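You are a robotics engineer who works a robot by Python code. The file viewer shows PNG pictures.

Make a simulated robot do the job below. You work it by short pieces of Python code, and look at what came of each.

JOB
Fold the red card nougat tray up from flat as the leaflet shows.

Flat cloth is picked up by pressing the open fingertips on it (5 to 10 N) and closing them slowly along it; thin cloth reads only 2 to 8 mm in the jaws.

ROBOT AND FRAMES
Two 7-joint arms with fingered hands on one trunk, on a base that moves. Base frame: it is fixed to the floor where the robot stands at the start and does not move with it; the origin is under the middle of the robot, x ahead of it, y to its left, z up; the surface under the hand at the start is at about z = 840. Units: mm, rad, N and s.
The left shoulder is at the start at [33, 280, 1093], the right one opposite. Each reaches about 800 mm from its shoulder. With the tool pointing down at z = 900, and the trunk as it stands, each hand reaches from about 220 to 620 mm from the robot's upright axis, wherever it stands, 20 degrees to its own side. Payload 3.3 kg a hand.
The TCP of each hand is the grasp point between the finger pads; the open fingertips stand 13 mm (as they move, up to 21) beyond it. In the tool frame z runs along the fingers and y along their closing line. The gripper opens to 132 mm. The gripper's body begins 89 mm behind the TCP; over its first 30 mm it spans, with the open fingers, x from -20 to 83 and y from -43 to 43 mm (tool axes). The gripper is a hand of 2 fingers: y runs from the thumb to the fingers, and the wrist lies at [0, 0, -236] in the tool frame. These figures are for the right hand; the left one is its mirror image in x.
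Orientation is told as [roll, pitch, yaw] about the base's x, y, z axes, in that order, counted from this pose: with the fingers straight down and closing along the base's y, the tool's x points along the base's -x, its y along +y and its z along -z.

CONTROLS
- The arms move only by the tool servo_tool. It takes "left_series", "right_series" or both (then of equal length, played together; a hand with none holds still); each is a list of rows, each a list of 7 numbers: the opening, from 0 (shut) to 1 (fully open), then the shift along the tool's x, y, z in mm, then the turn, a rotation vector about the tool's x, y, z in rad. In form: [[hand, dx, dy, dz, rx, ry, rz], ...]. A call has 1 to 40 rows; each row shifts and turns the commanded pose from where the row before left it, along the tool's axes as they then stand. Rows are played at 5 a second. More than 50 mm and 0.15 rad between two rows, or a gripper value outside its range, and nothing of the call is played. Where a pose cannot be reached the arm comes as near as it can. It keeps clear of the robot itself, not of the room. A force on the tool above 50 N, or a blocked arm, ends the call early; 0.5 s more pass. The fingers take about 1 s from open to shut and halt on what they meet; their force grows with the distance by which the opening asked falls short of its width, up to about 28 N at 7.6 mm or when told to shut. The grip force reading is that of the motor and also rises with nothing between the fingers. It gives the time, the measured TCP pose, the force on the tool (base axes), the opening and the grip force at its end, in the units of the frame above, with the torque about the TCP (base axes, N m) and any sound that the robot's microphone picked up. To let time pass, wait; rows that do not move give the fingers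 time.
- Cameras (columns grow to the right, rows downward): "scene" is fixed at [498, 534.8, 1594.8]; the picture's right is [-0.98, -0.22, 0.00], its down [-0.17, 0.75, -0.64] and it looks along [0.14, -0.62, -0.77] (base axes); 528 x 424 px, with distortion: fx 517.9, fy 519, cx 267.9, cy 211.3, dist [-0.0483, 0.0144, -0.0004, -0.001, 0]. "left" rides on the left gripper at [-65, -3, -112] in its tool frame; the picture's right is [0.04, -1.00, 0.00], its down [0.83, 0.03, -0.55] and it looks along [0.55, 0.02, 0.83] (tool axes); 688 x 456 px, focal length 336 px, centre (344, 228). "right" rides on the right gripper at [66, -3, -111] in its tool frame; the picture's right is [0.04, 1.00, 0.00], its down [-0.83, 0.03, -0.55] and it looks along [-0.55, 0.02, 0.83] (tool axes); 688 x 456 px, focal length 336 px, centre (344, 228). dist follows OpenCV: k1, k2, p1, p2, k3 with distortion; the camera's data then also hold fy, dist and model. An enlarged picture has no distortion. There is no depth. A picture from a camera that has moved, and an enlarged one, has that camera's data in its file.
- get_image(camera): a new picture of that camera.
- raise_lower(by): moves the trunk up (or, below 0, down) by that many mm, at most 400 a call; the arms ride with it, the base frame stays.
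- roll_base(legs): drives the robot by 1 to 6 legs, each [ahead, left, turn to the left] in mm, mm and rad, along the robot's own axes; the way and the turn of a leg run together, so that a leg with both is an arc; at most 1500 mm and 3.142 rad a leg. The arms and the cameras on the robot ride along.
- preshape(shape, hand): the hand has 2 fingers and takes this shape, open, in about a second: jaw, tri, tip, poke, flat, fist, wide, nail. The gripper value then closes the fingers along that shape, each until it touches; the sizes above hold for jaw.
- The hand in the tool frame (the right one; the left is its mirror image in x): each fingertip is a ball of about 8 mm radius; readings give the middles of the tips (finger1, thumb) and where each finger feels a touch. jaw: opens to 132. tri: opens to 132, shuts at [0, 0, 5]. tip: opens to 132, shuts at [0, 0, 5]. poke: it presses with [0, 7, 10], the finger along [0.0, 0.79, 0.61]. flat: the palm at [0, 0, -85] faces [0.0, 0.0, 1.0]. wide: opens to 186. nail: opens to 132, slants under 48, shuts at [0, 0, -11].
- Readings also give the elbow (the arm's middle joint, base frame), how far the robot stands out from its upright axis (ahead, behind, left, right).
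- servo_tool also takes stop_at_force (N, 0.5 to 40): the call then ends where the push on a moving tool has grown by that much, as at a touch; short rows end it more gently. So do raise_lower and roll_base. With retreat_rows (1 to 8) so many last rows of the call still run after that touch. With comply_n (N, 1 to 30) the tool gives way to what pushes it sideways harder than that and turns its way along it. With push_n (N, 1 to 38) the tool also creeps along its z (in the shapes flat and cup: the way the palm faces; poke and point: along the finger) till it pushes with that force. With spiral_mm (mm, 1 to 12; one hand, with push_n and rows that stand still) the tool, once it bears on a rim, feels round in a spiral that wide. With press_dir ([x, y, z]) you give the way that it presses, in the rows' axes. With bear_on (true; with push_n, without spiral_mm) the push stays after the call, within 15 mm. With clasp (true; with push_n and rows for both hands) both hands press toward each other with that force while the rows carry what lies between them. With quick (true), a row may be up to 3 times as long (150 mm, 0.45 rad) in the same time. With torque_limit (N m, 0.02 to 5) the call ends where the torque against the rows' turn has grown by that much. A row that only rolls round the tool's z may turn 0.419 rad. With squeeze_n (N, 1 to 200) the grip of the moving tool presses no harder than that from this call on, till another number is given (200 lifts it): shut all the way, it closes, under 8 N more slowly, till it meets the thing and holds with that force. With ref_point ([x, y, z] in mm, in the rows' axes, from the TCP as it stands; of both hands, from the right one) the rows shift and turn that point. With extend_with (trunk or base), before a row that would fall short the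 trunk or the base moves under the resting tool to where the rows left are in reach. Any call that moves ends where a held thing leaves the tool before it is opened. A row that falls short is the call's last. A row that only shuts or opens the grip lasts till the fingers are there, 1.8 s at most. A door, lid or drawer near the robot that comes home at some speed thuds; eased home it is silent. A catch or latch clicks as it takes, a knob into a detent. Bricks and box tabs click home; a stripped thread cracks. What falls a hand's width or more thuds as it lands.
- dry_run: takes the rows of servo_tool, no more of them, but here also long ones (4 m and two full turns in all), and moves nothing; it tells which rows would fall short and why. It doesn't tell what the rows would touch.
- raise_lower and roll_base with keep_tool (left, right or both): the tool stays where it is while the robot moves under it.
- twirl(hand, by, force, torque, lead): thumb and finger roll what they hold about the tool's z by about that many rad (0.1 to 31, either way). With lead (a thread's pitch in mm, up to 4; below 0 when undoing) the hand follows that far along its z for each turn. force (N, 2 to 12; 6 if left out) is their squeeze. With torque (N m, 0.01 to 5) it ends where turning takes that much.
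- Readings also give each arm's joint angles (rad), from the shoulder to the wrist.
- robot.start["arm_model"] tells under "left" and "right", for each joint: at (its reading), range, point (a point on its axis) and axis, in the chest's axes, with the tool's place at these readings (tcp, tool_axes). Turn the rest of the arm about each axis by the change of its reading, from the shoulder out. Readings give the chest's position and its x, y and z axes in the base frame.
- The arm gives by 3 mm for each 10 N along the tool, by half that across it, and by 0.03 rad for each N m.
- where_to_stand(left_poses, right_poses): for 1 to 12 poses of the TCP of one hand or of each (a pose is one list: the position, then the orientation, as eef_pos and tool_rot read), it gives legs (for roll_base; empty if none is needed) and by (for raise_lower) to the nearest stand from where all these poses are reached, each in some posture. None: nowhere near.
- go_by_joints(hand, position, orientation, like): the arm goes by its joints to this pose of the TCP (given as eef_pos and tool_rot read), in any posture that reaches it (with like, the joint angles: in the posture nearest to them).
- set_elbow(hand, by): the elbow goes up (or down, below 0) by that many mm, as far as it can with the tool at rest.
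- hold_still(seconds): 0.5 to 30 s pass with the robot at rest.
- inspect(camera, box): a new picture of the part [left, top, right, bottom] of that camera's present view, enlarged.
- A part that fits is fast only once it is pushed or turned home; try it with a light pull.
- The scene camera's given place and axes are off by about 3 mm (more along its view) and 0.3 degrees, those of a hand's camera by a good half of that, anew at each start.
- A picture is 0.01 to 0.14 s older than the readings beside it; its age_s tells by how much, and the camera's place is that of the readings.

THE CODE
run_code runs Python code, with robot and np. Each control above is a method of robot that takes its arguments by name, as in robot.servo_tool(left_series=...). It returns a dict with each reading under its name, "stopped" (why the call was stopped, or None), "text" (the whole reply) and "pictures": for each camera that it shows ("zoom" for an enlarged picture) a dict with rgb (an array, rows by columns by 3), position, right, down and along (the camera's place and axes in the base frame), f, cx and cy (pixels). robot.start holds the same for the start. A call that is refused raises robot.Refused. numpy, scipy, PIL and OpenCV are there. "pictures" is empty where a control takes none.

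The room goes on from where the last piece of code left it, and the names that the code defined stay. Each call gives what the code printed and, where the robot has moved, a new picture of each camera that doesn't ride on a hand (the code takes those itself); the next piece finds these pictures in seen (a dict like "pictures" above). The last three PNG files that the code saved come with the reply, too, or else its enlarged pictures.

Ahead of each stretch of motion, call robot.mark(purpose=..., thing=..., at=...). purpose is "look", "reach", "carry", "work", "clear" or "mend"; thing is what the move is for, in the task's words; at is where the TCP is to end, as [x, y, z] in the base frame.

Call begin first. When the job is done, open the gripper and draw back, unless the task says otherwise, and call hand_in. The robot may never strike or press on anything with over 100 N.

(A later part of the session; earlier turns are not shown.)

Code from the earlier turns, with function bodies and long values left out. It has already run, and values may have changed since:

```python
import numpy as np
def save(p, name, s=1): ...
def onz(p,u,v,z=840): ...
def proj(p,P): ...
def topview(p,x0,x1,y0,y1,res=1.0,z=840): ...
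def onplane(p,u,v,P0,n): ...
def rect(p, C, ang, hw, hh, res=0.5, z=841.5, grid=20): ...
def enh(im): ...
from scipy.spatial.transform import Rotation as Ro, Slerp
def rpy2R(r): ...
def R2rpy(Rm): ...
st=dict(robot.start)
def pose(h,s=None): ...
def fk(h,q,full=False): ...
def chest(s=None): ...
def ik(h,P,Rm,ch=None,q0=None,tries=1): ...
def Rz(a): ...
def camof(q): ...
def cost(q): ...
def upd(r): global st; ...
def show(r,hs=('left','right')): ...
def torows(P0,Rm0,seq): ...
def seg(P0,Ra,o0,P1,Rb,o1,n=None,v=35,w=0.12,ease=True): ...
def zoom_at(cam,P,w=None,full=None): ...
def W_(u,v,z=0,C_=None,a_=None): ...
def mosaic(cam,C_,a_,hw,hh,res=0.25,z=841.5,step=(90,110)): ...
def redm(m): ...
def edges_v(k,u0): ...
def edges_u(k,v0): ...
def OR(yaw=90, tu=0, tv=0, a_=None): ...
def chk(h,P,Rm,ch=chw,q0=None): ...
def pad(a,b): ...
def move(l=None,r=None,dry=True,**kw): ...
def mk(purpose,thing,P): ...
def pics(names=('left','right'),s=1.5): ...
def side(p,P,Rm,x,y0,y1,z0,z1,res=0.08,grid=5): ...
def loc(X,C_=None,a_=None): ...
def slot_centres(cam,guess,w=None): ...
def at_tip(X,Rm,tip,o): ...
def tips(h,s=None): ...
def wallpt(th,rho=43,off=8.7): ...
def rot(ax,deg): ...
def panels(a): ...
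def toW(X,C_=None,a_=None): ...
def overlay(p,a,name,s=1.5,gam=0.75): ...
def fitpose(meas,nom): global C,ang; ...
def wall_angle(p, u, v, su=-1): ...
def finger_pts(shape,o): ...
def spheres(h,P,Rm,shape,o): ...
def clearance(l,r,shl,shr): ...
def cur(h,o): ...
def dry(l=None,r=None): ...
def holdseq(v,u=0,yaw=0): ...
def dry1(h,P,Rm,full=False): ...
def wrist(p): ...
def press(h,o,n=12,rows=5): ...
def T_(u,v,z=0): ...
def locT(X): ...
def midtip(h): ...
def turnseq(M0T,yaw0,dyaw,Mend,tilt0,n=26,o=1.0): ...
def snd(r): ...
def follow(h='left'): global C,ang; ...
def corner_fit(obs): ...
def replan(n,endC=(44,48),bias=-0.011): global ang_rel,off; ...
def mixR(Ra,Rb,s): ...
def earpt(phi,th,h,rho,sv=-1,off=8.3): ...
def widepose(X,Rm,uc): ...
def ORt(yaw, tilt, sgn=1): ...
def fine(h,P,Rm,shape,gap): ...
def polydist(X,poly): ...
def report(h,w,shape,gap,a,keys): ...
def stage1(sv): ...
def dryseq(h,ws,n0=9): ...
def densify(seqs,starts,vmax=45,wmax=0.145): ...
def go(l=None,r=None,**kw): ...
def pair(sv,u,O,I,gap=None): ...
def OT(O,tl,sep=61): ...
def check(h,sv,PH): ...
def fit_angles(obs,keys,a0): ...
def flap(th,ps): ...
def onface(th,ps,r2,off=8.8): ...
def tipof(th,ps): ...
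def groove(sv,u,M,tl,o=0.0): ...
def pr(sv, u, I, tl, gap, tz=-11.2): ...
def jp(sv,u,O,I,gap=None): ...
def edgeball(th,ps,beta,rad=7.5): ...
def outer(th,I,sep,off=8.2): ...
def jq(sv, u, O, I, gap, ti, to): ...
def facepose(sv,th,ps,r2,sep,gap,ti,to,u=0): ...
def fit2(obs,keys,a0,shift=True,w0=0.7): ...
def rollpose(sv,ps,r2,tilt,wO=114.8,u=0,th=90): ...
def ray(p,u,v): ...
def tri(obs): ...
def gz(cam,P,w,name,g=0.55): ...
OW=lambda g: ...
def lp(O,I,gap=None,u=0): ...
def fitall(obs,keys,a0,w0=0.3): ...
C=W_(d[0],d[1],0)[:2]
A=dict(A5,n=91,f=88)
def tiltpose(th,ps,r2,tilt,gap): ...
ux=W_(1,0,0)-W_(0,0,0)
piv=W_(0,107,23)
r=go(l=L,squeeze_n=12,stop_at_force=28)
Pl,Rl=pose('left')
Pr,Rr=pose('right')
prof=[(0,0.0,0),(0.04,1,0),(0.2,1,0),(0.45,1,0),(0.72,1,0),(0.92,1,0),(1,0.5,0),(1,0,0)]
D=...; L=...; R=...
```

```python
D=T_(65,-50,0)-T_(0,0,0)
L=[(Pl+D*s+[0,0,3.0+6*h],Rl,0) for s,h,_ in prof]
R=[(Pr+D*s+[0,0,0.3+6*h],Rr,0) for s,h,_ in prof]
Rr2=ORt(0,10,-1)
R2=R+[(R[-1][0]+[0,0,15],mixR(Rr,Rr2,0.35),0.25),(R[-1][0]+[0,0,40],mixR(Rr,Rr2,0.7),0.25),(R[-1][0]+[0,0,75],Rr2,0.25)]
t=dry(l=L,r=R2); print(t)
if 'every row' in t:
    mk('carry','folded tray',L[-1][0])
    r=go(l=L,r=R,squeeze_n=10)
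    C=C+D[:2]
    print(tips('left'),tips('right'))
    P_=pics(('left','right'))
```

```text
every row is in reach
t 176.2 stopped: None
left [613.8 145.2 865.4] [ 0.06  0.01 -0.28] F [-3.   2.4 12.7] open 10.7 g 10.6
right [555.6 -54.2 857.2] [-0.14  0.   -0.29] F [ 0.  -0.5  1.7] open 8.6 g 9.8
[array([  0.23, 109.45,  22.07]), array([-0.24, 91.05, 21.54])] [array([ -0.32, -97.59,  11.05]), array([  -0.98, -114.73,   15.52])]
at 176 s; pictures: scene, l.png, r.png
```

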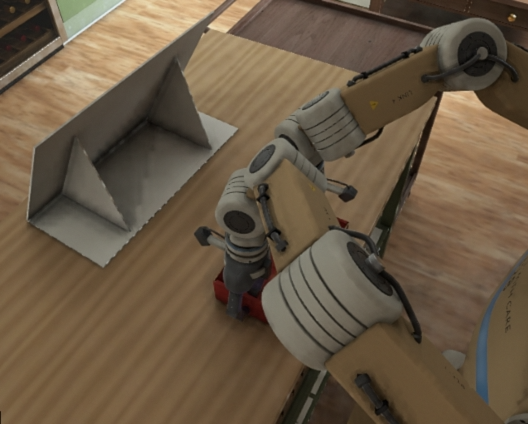

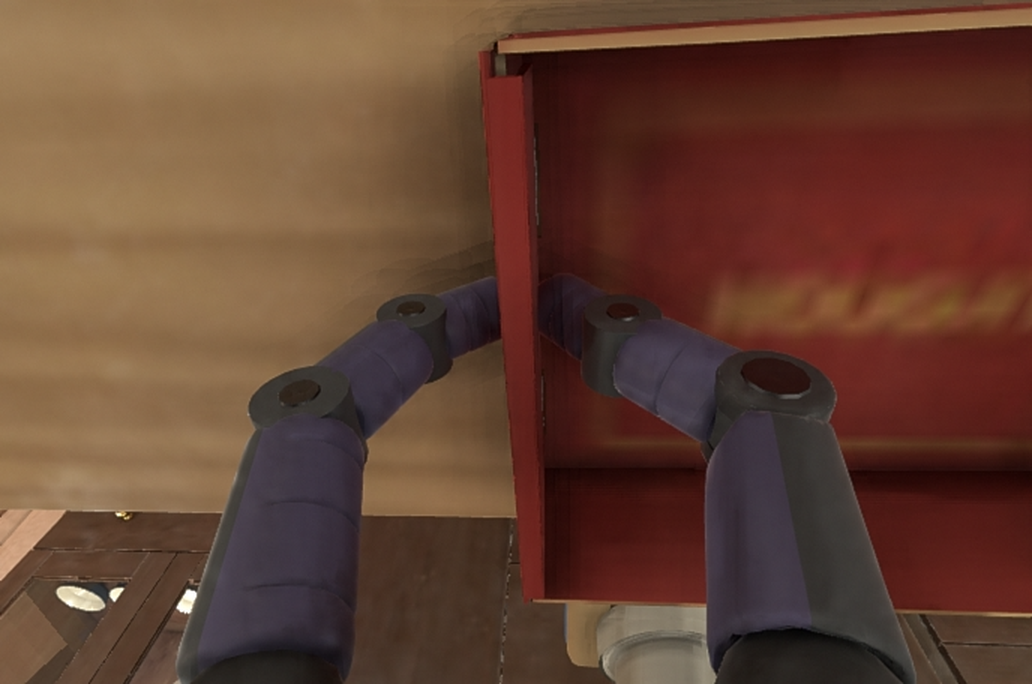

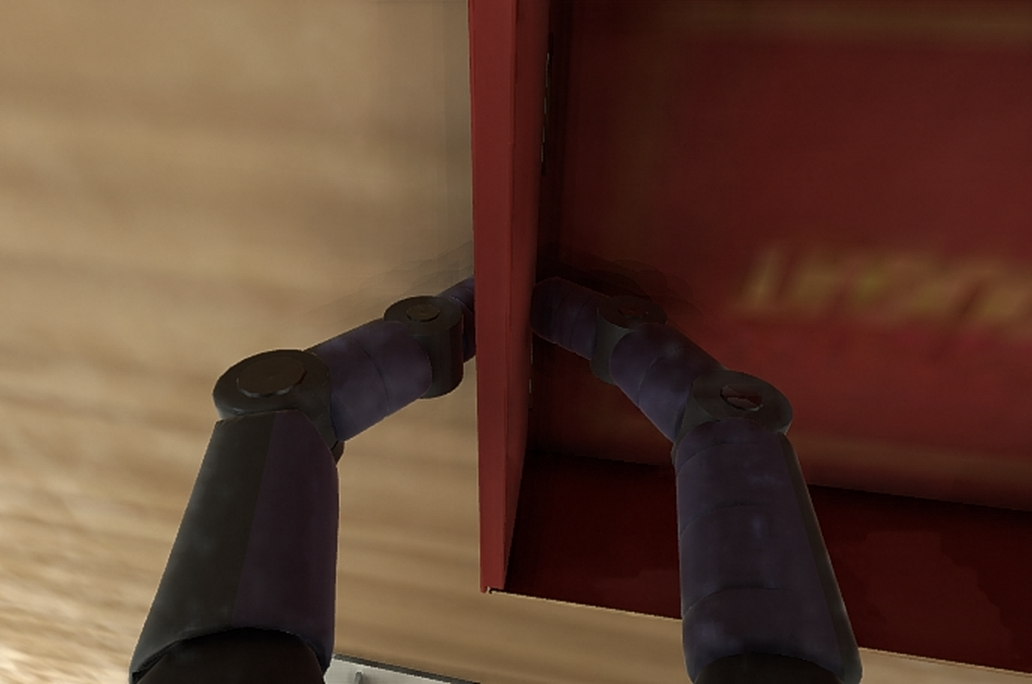

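```python
pl=P_['left']; pr_=P_['right']
A=dict(A,l=90,l1=90,l2=90,nl=90,fl=90)
overlay(pl,A,'l.png'); overlay(pr_,A,'r.png')
zs=gz('scene',W_(0,104,20),100,'s.png',0.7)
print(r['text'])
```

```text
clock: 176.2
left_eef_pos: [613.8, 145.2, 865.4]
left_tool_rot: [0.056, 0.006, -0.284]
left_contact_force: [-3.0, 2.4, 12.7]
left_ft_torque: [-0.01, -0.01, 0.0]
left_opening: 10.7
left_grip_force: 10.6
left_shape: wide
left_fingertips: [[-0.4, 8.3, 3.0], [0.0, -10.1, 2.5]]
left_touch: [[-0.3, 3.4, 2.4], [0.1, -4.4, 2.7]]
left_joint angles: [2.225, -0.08, -2.224, 1.292, -1.119, 0.728, -1.82]
left_elbow: [487.8, 309.8, 1206.7]
right_eef_pos: [555.6, -54.2, 857.2]
right_tool_rot: [-0.142, 0.0, -0.289]
right_contact_force: [0.0, -0.5, 1.7]
right_ft_torque: [0.09, 0.0, -0.01]
right_opening: 8.6
right_grip_force: 9.8
right_shape: jaw
right_fingertips: [[-0.6, 9.8, 4.0], [-0.1, -7.8, 2.0]]
right_touch: [[0.6, 5.9, 5.7], [0.0, -2.0, 2.7]]
right_joint angles: [2.183, -0.215, -2.236, 1.159, -1.22, 0.747, 1.293]
right_elbow: [368.6, -103.7, 1193.0]
left joints allow a turn about the tool's z of: [1.396, -4.887]
right joints allow a turn about the tool's z of: [1.745, -0.524]
trunk travel left (down, up): [-350.0, 411.0]
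robot x, y, heading: [146.6, 163.4, -0.273]
stands out: [546.0, 293.0, 340.0, 342.0]
chest position: [165.8, 158.8, 1067.1]
chest axes: [[0.9585, -0.2736, -0.0802], [0.2744, 0.9616, -0.0001], [0.0772, -0.0219, 0.9968]]
at 176 s; pictures: l.png, r.png, s.png
```

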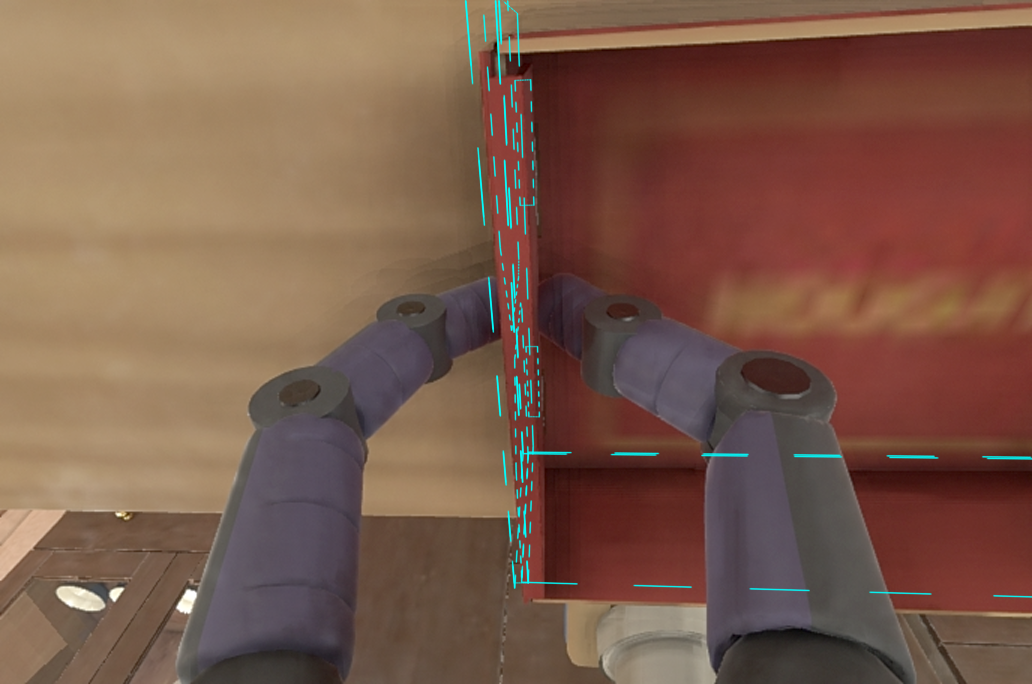

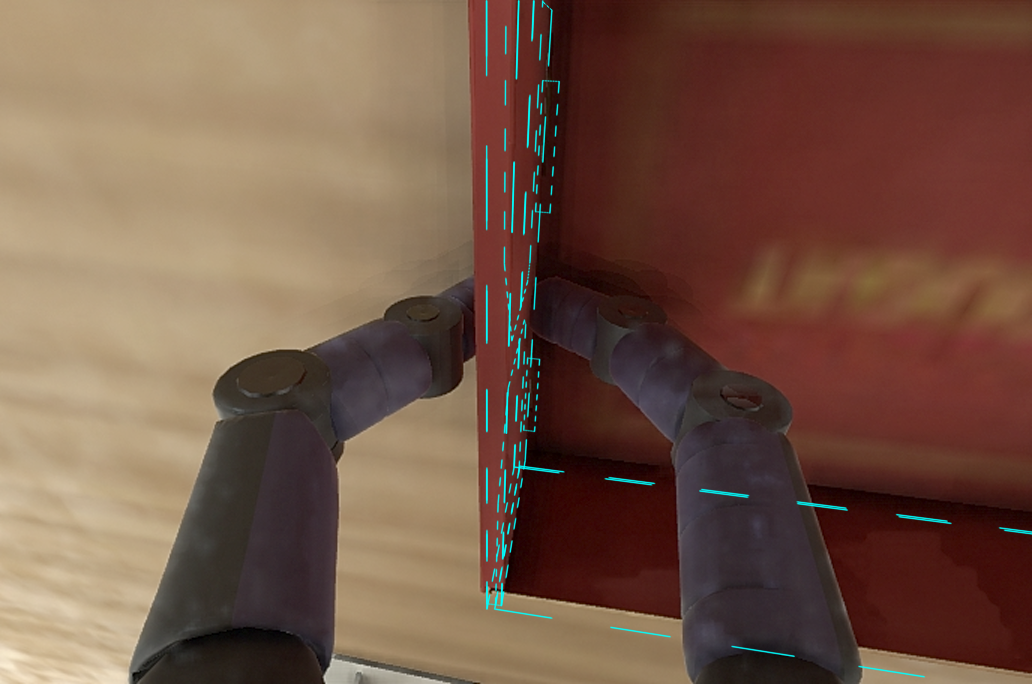

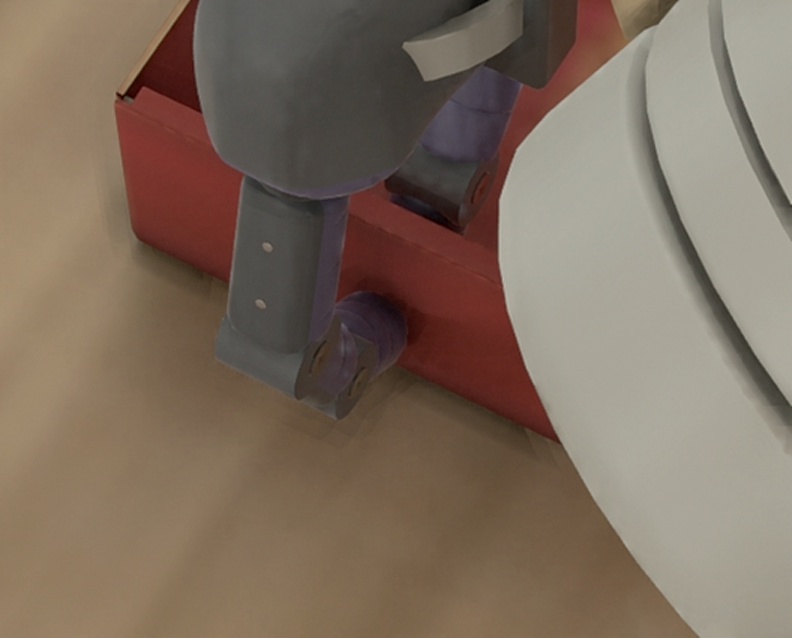

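```python
C=W_(-9,-1.5,0)[:2]
za=gz('left',W_(38,100,2),150,'a.png'); zb=gz('left',W_(-38,100,2),115,'b.png'); zc=gz('right',W_(-38,-100,2),150,'c.png')
```

```text
at 176 s; pictures: a.png, b.png, c.png
```

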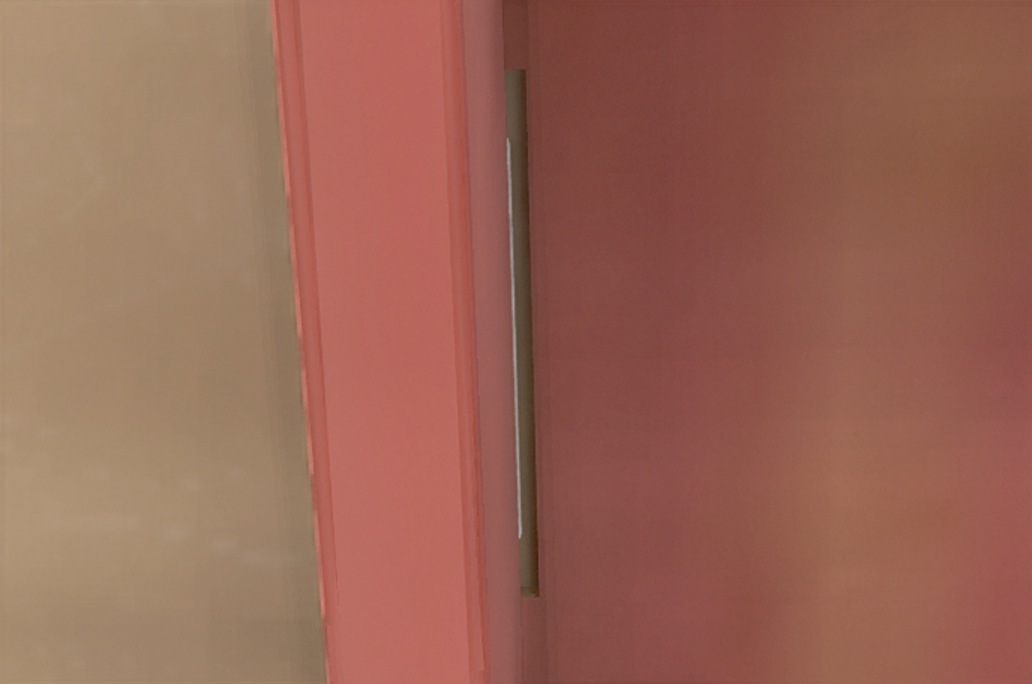

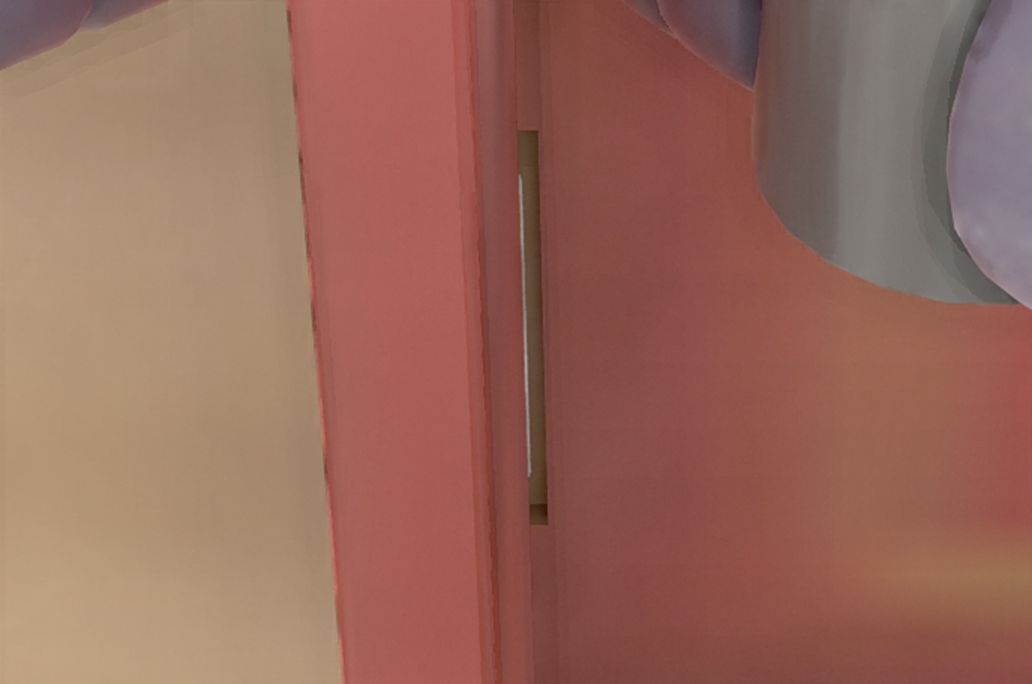

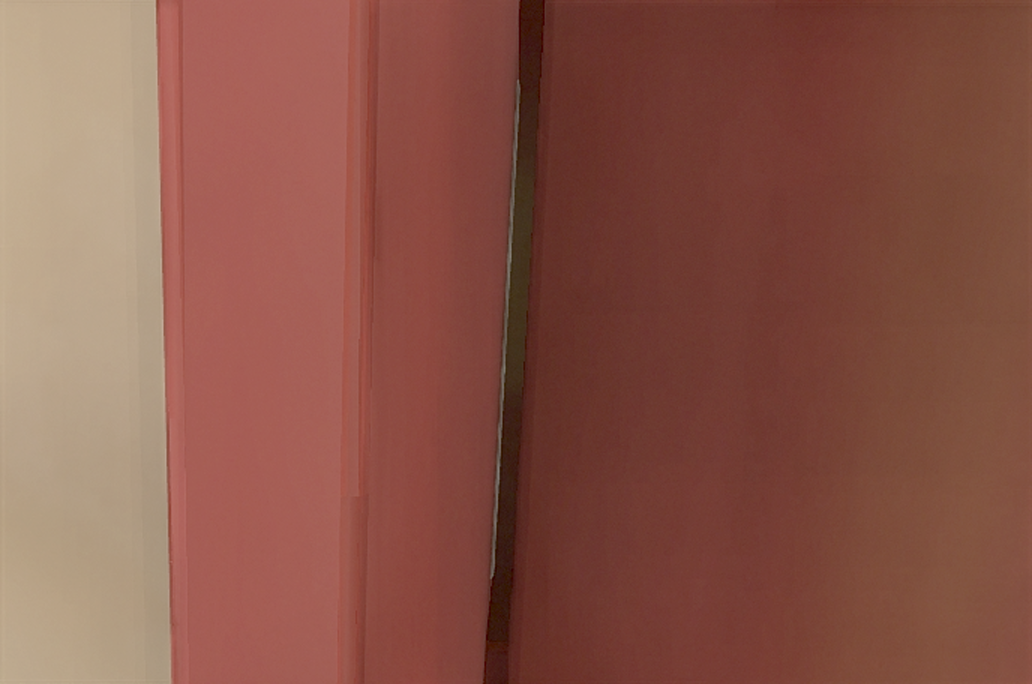

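```python
Pl,Rl=pose('left'); Pr,Rr=pose('right')
L=[(Pl,Rl,18/186),(Pl+[0,0,2],Rl,30/186),(Pl+[0,0,6],Rl,38/186)]
R=[(Pr,Rr,18/132),(Pr+[0,0,2],Rr,30/132),(Pr+[0,0,6],mixR(Rr,Rr2,0.2),38/132)]
mk('clear','folded tray',L[-1][0])
r=go(l=L,r=R,squeeze_n=200)
print(tips('left'),tips('right'),r.get('left_touch'),r.get('right_touch'))
P_=pics(('left','right'))
```

```text
t 179.7 stopped: None
left [614.4 147.6 864.7] [ 0.06  0.01 -0.28] F [-0.2  0.6 -0.2] open 37.5 g 0.0
right [557.2 -54.8 862.9] [-0.08 -0.   -0.29] F [ 0.2 -0.5  0.2] open 39.2 g 0.0
[array([  8.91, 131.83,  20.02]), array([ 9.28, 77.78, 17.54])] [array([  9.79, -78.65,  14.7 ]), array([   9.02, -133.54,   20.79])] None None
at 180 s; pictures: scene, l.png, r.png
```

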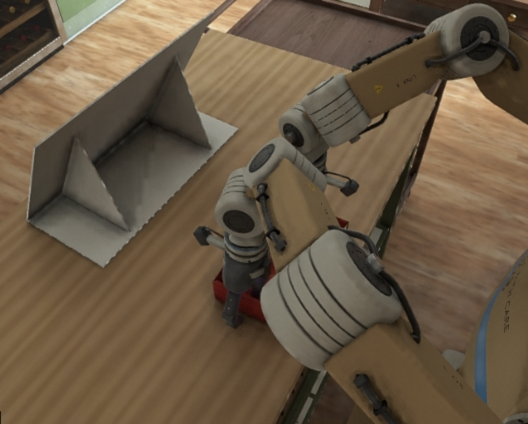

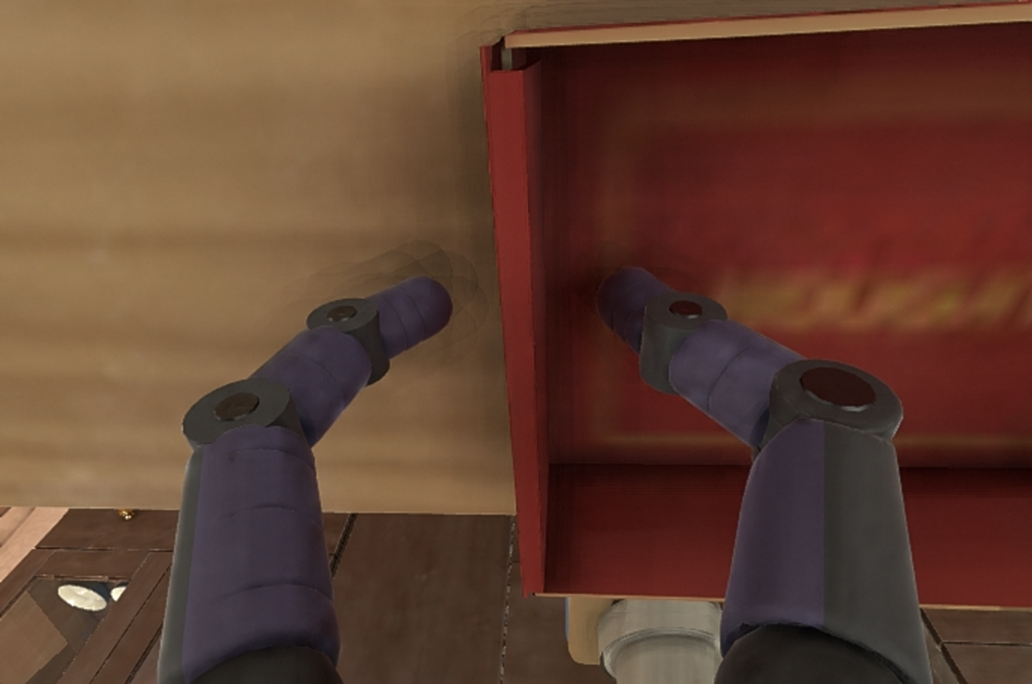

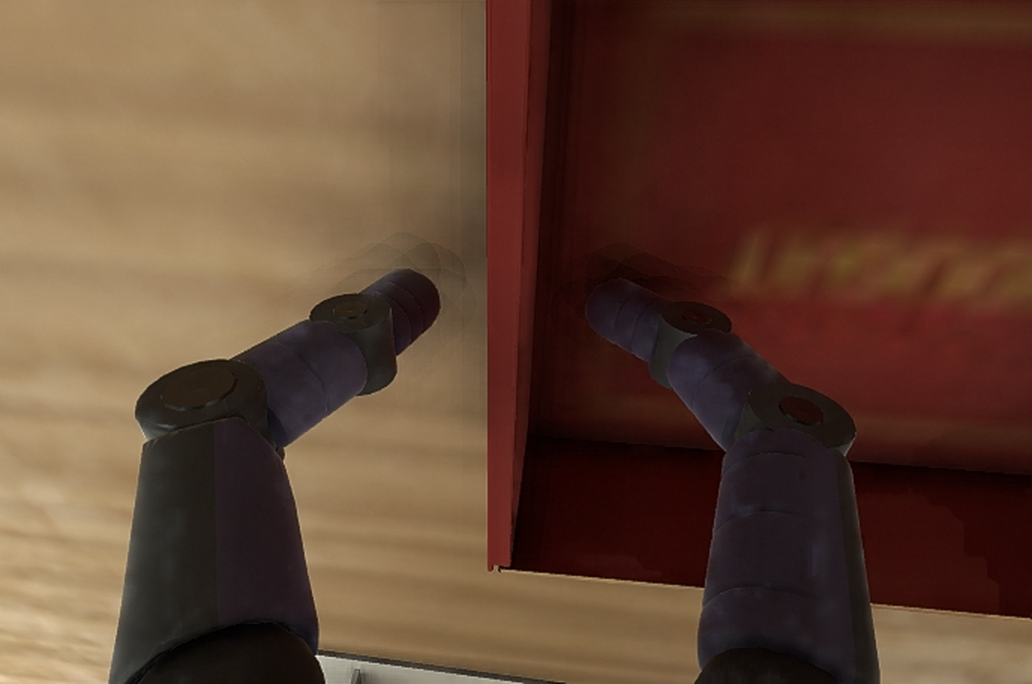

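```python
Pl,Rl=pose('left'); Pr,Rr=pose('right')
RlE=ORt(0,25,1); RrE=ORt(0,25,-1)
L=[(Pl+[0,0,25],mixR(Rl,RlE,0.1),46/186),(Pl+[0,0,58],mixR(Rl,RlE,0.3),56/186),(W_(5,125,118),mixR(Rl,RlE,0.55),75/186),(W_(-5,155,148),mixR(Rl,RlE,0.8),95/186),(W_(-15,185,165),RlE,110/186)]
R=[(Pr+[0,0,27],mixR(Rr,RrE,0.2),46/132),(Pr+[0,0,60],mixR(Rr,RrE,0.4),56/132),(W_(5,-125,118),mixR(Rr,RrE,0.6),75/132),(W_(-5,-155,148),mixR(Rr,RrE,0.8),95/132),(W_(-15,-185,165),RrE,110/132)]
for a,b in zip(L,R): print(report('left',a,'jaw',a[2]*186,A,['l','l1','l2']),'||',report('right',b,'jaw',b[2]*132,A,['r','r1','r2']))
mk('clear','folded tray',L[-1][0])
r=go(l=L,r=R)
P_=pics(('left','right'))
sc=robot.get_image(camera='scene')['pictures']['scene']; zs=zoom_at('scene',W_(0,0,25),w=190,full=sc); save(zs,'s.png',1.5)
```

```text
l 22+d | l1 22-d | l2 20-d | table 36-d || r 22-d | r1 21+d | r2 20+d | table 36-d
l 32+d | l1 32+d | l2 35-d | table 66+d || r 31-d | r1 31-d | r2 35-d | table 65-d
l 66-d | l1 65-d | l2 65-d | table 96+d || r 67+d | r1 65+d | r2 65+d | table 95-d
l 100-d | l1 100-d | l2 100-d | table 117+d || r 100+d | r1 100+d | r2 100+d | table 118-d
l 127-d | l1 127-d | l2 128-d | table 126+d || r 127+d | r1 127+d | r2 128+d | table 126-d
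t 181.3 stopped: None
left [ 614.6  231.3 1006.3] [-0.44 -0.01 -0.29] F [ 0.7 -0.2  0.3] open 107.6 g 0.0
right [ 510.8 -124.4 1005.8] [ 0.43  0.   -0.28] F [ 0.  -0.1 -0.2] open 109.2 g 0.1
at 181 s; pictures: scene, l.png, r.png, s.png
```

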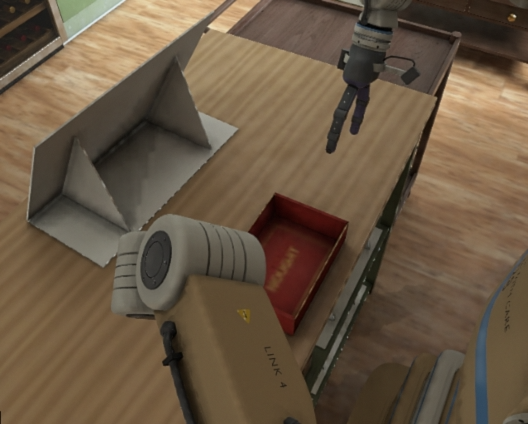

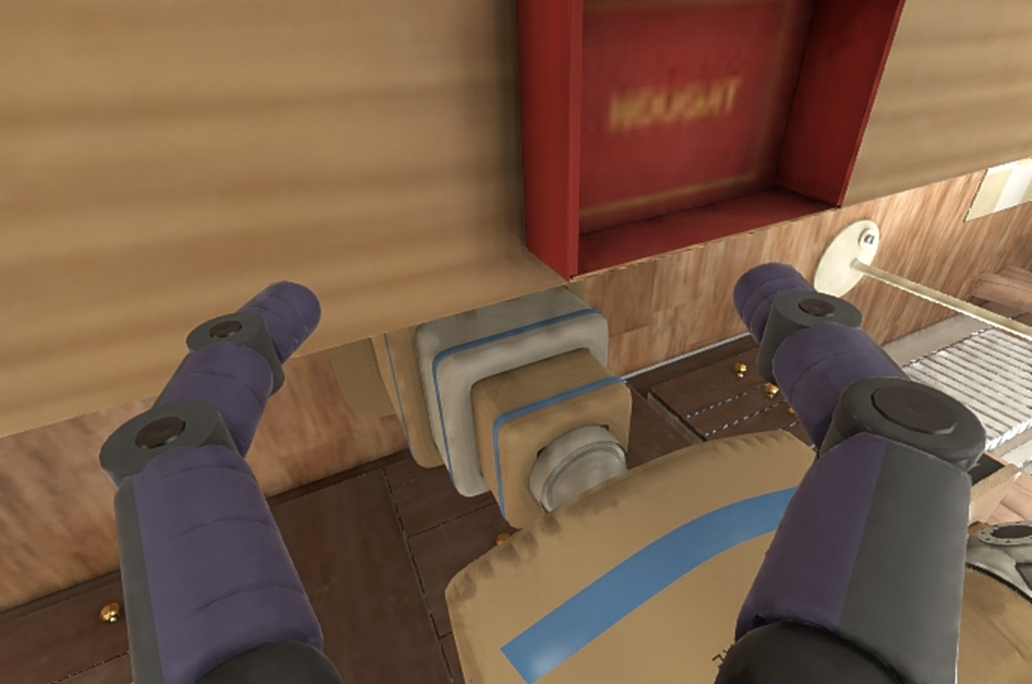

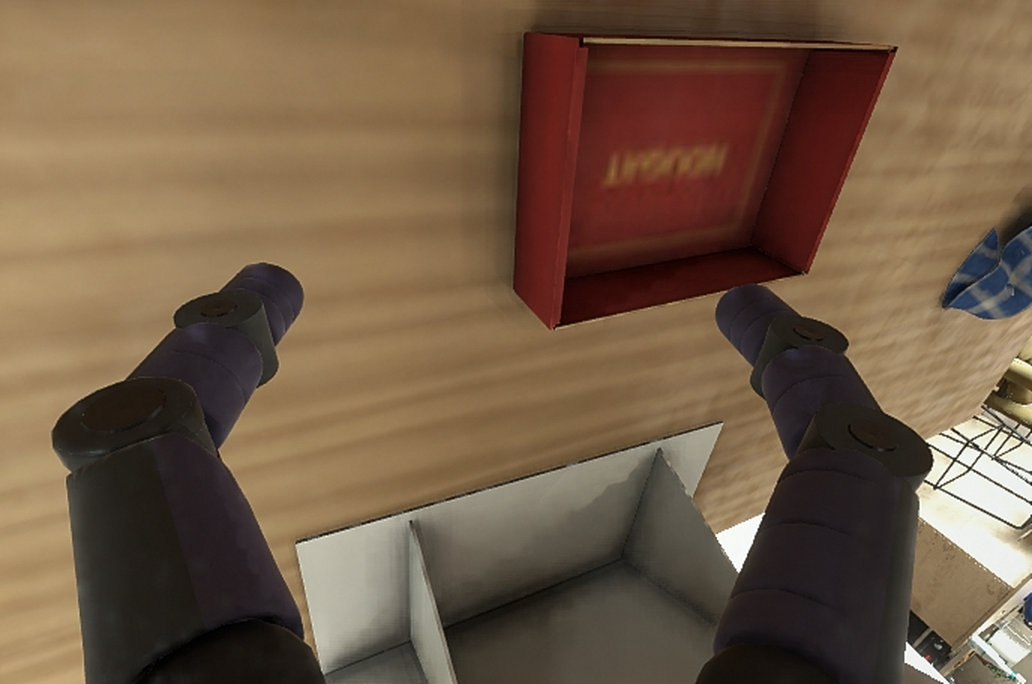

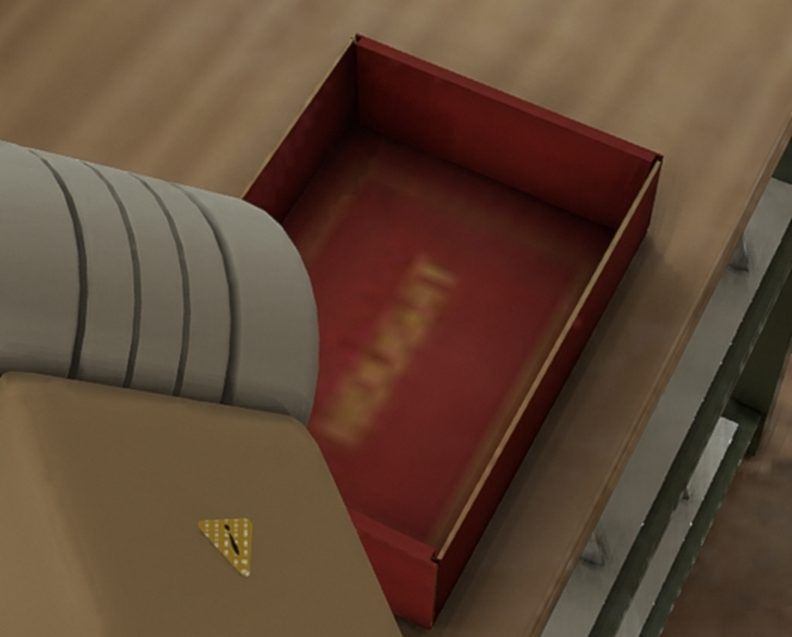

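```python
r=upd(robot.hold_still(seconds=2)); snd(r)
za=gz('left',W_(-10,-100,12),130,'a.png'); zb=gz('right',W_(0,100,12),190,'b.png')
pr_=robot.get_image(camera='right')['pictures']['right']
A6,d=fitall([(pr_,583,40,'n',1,1),(pr_,893,48,'n',2,1),(pr_,555,327,'f',1,1),(pr_,804,274,'f',2,1),(pr_,525,33,'r',0,1),(pr_,514,286,'r',1,1),(pr_,552,329,'r',2,1),(pr_,897,47,'l',3,1),(pr_,808,273,'l',2,1)],['n','f','r','l'],A)
print([locT(W_(u+d[0],v+d[1],0)).round(0) for u in(-72,72) for v in(-107,107)])
```

```text
{'n': 90.2, 'f': 89.6, 'r': 89.6, 'l': 88.8} du,dv,turn [-0.6  1.1  0.1] [ 0. -0. -1. -0. -0.  0. -1. -1.  1. -2.  0.  3.  0.  0.  1. -0. -1.  0.
 -0.  0.  0.]
[array([  33., -108.,    0.]), array([ 35., 105.,   0.]), array([ 177., -110.,    0.]), array([179., 104.,   0.])]
at 183 s; pictures: scene, a.png, b.png
```

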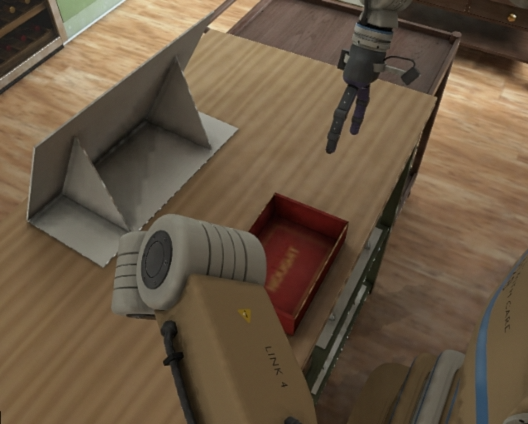

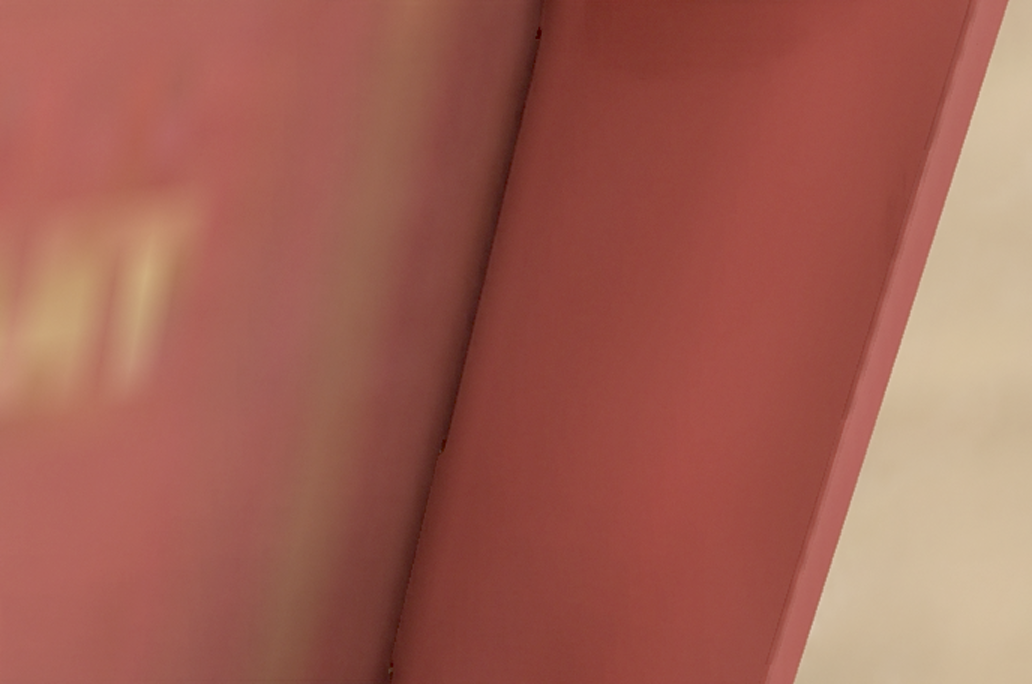

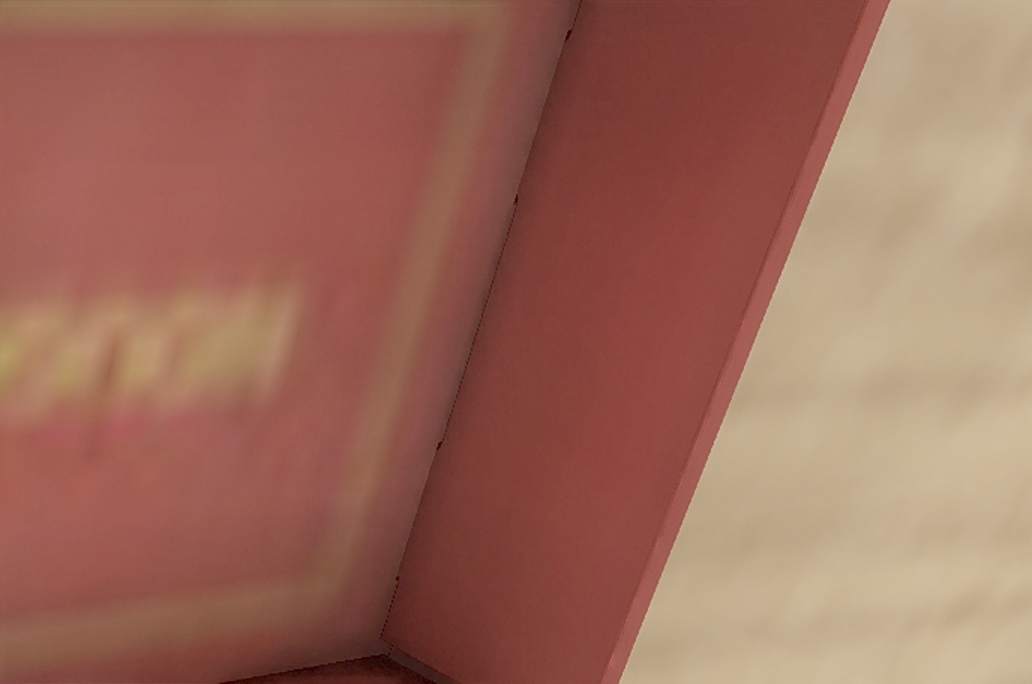

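Request:
hand_in()

```text
Handed in.
```

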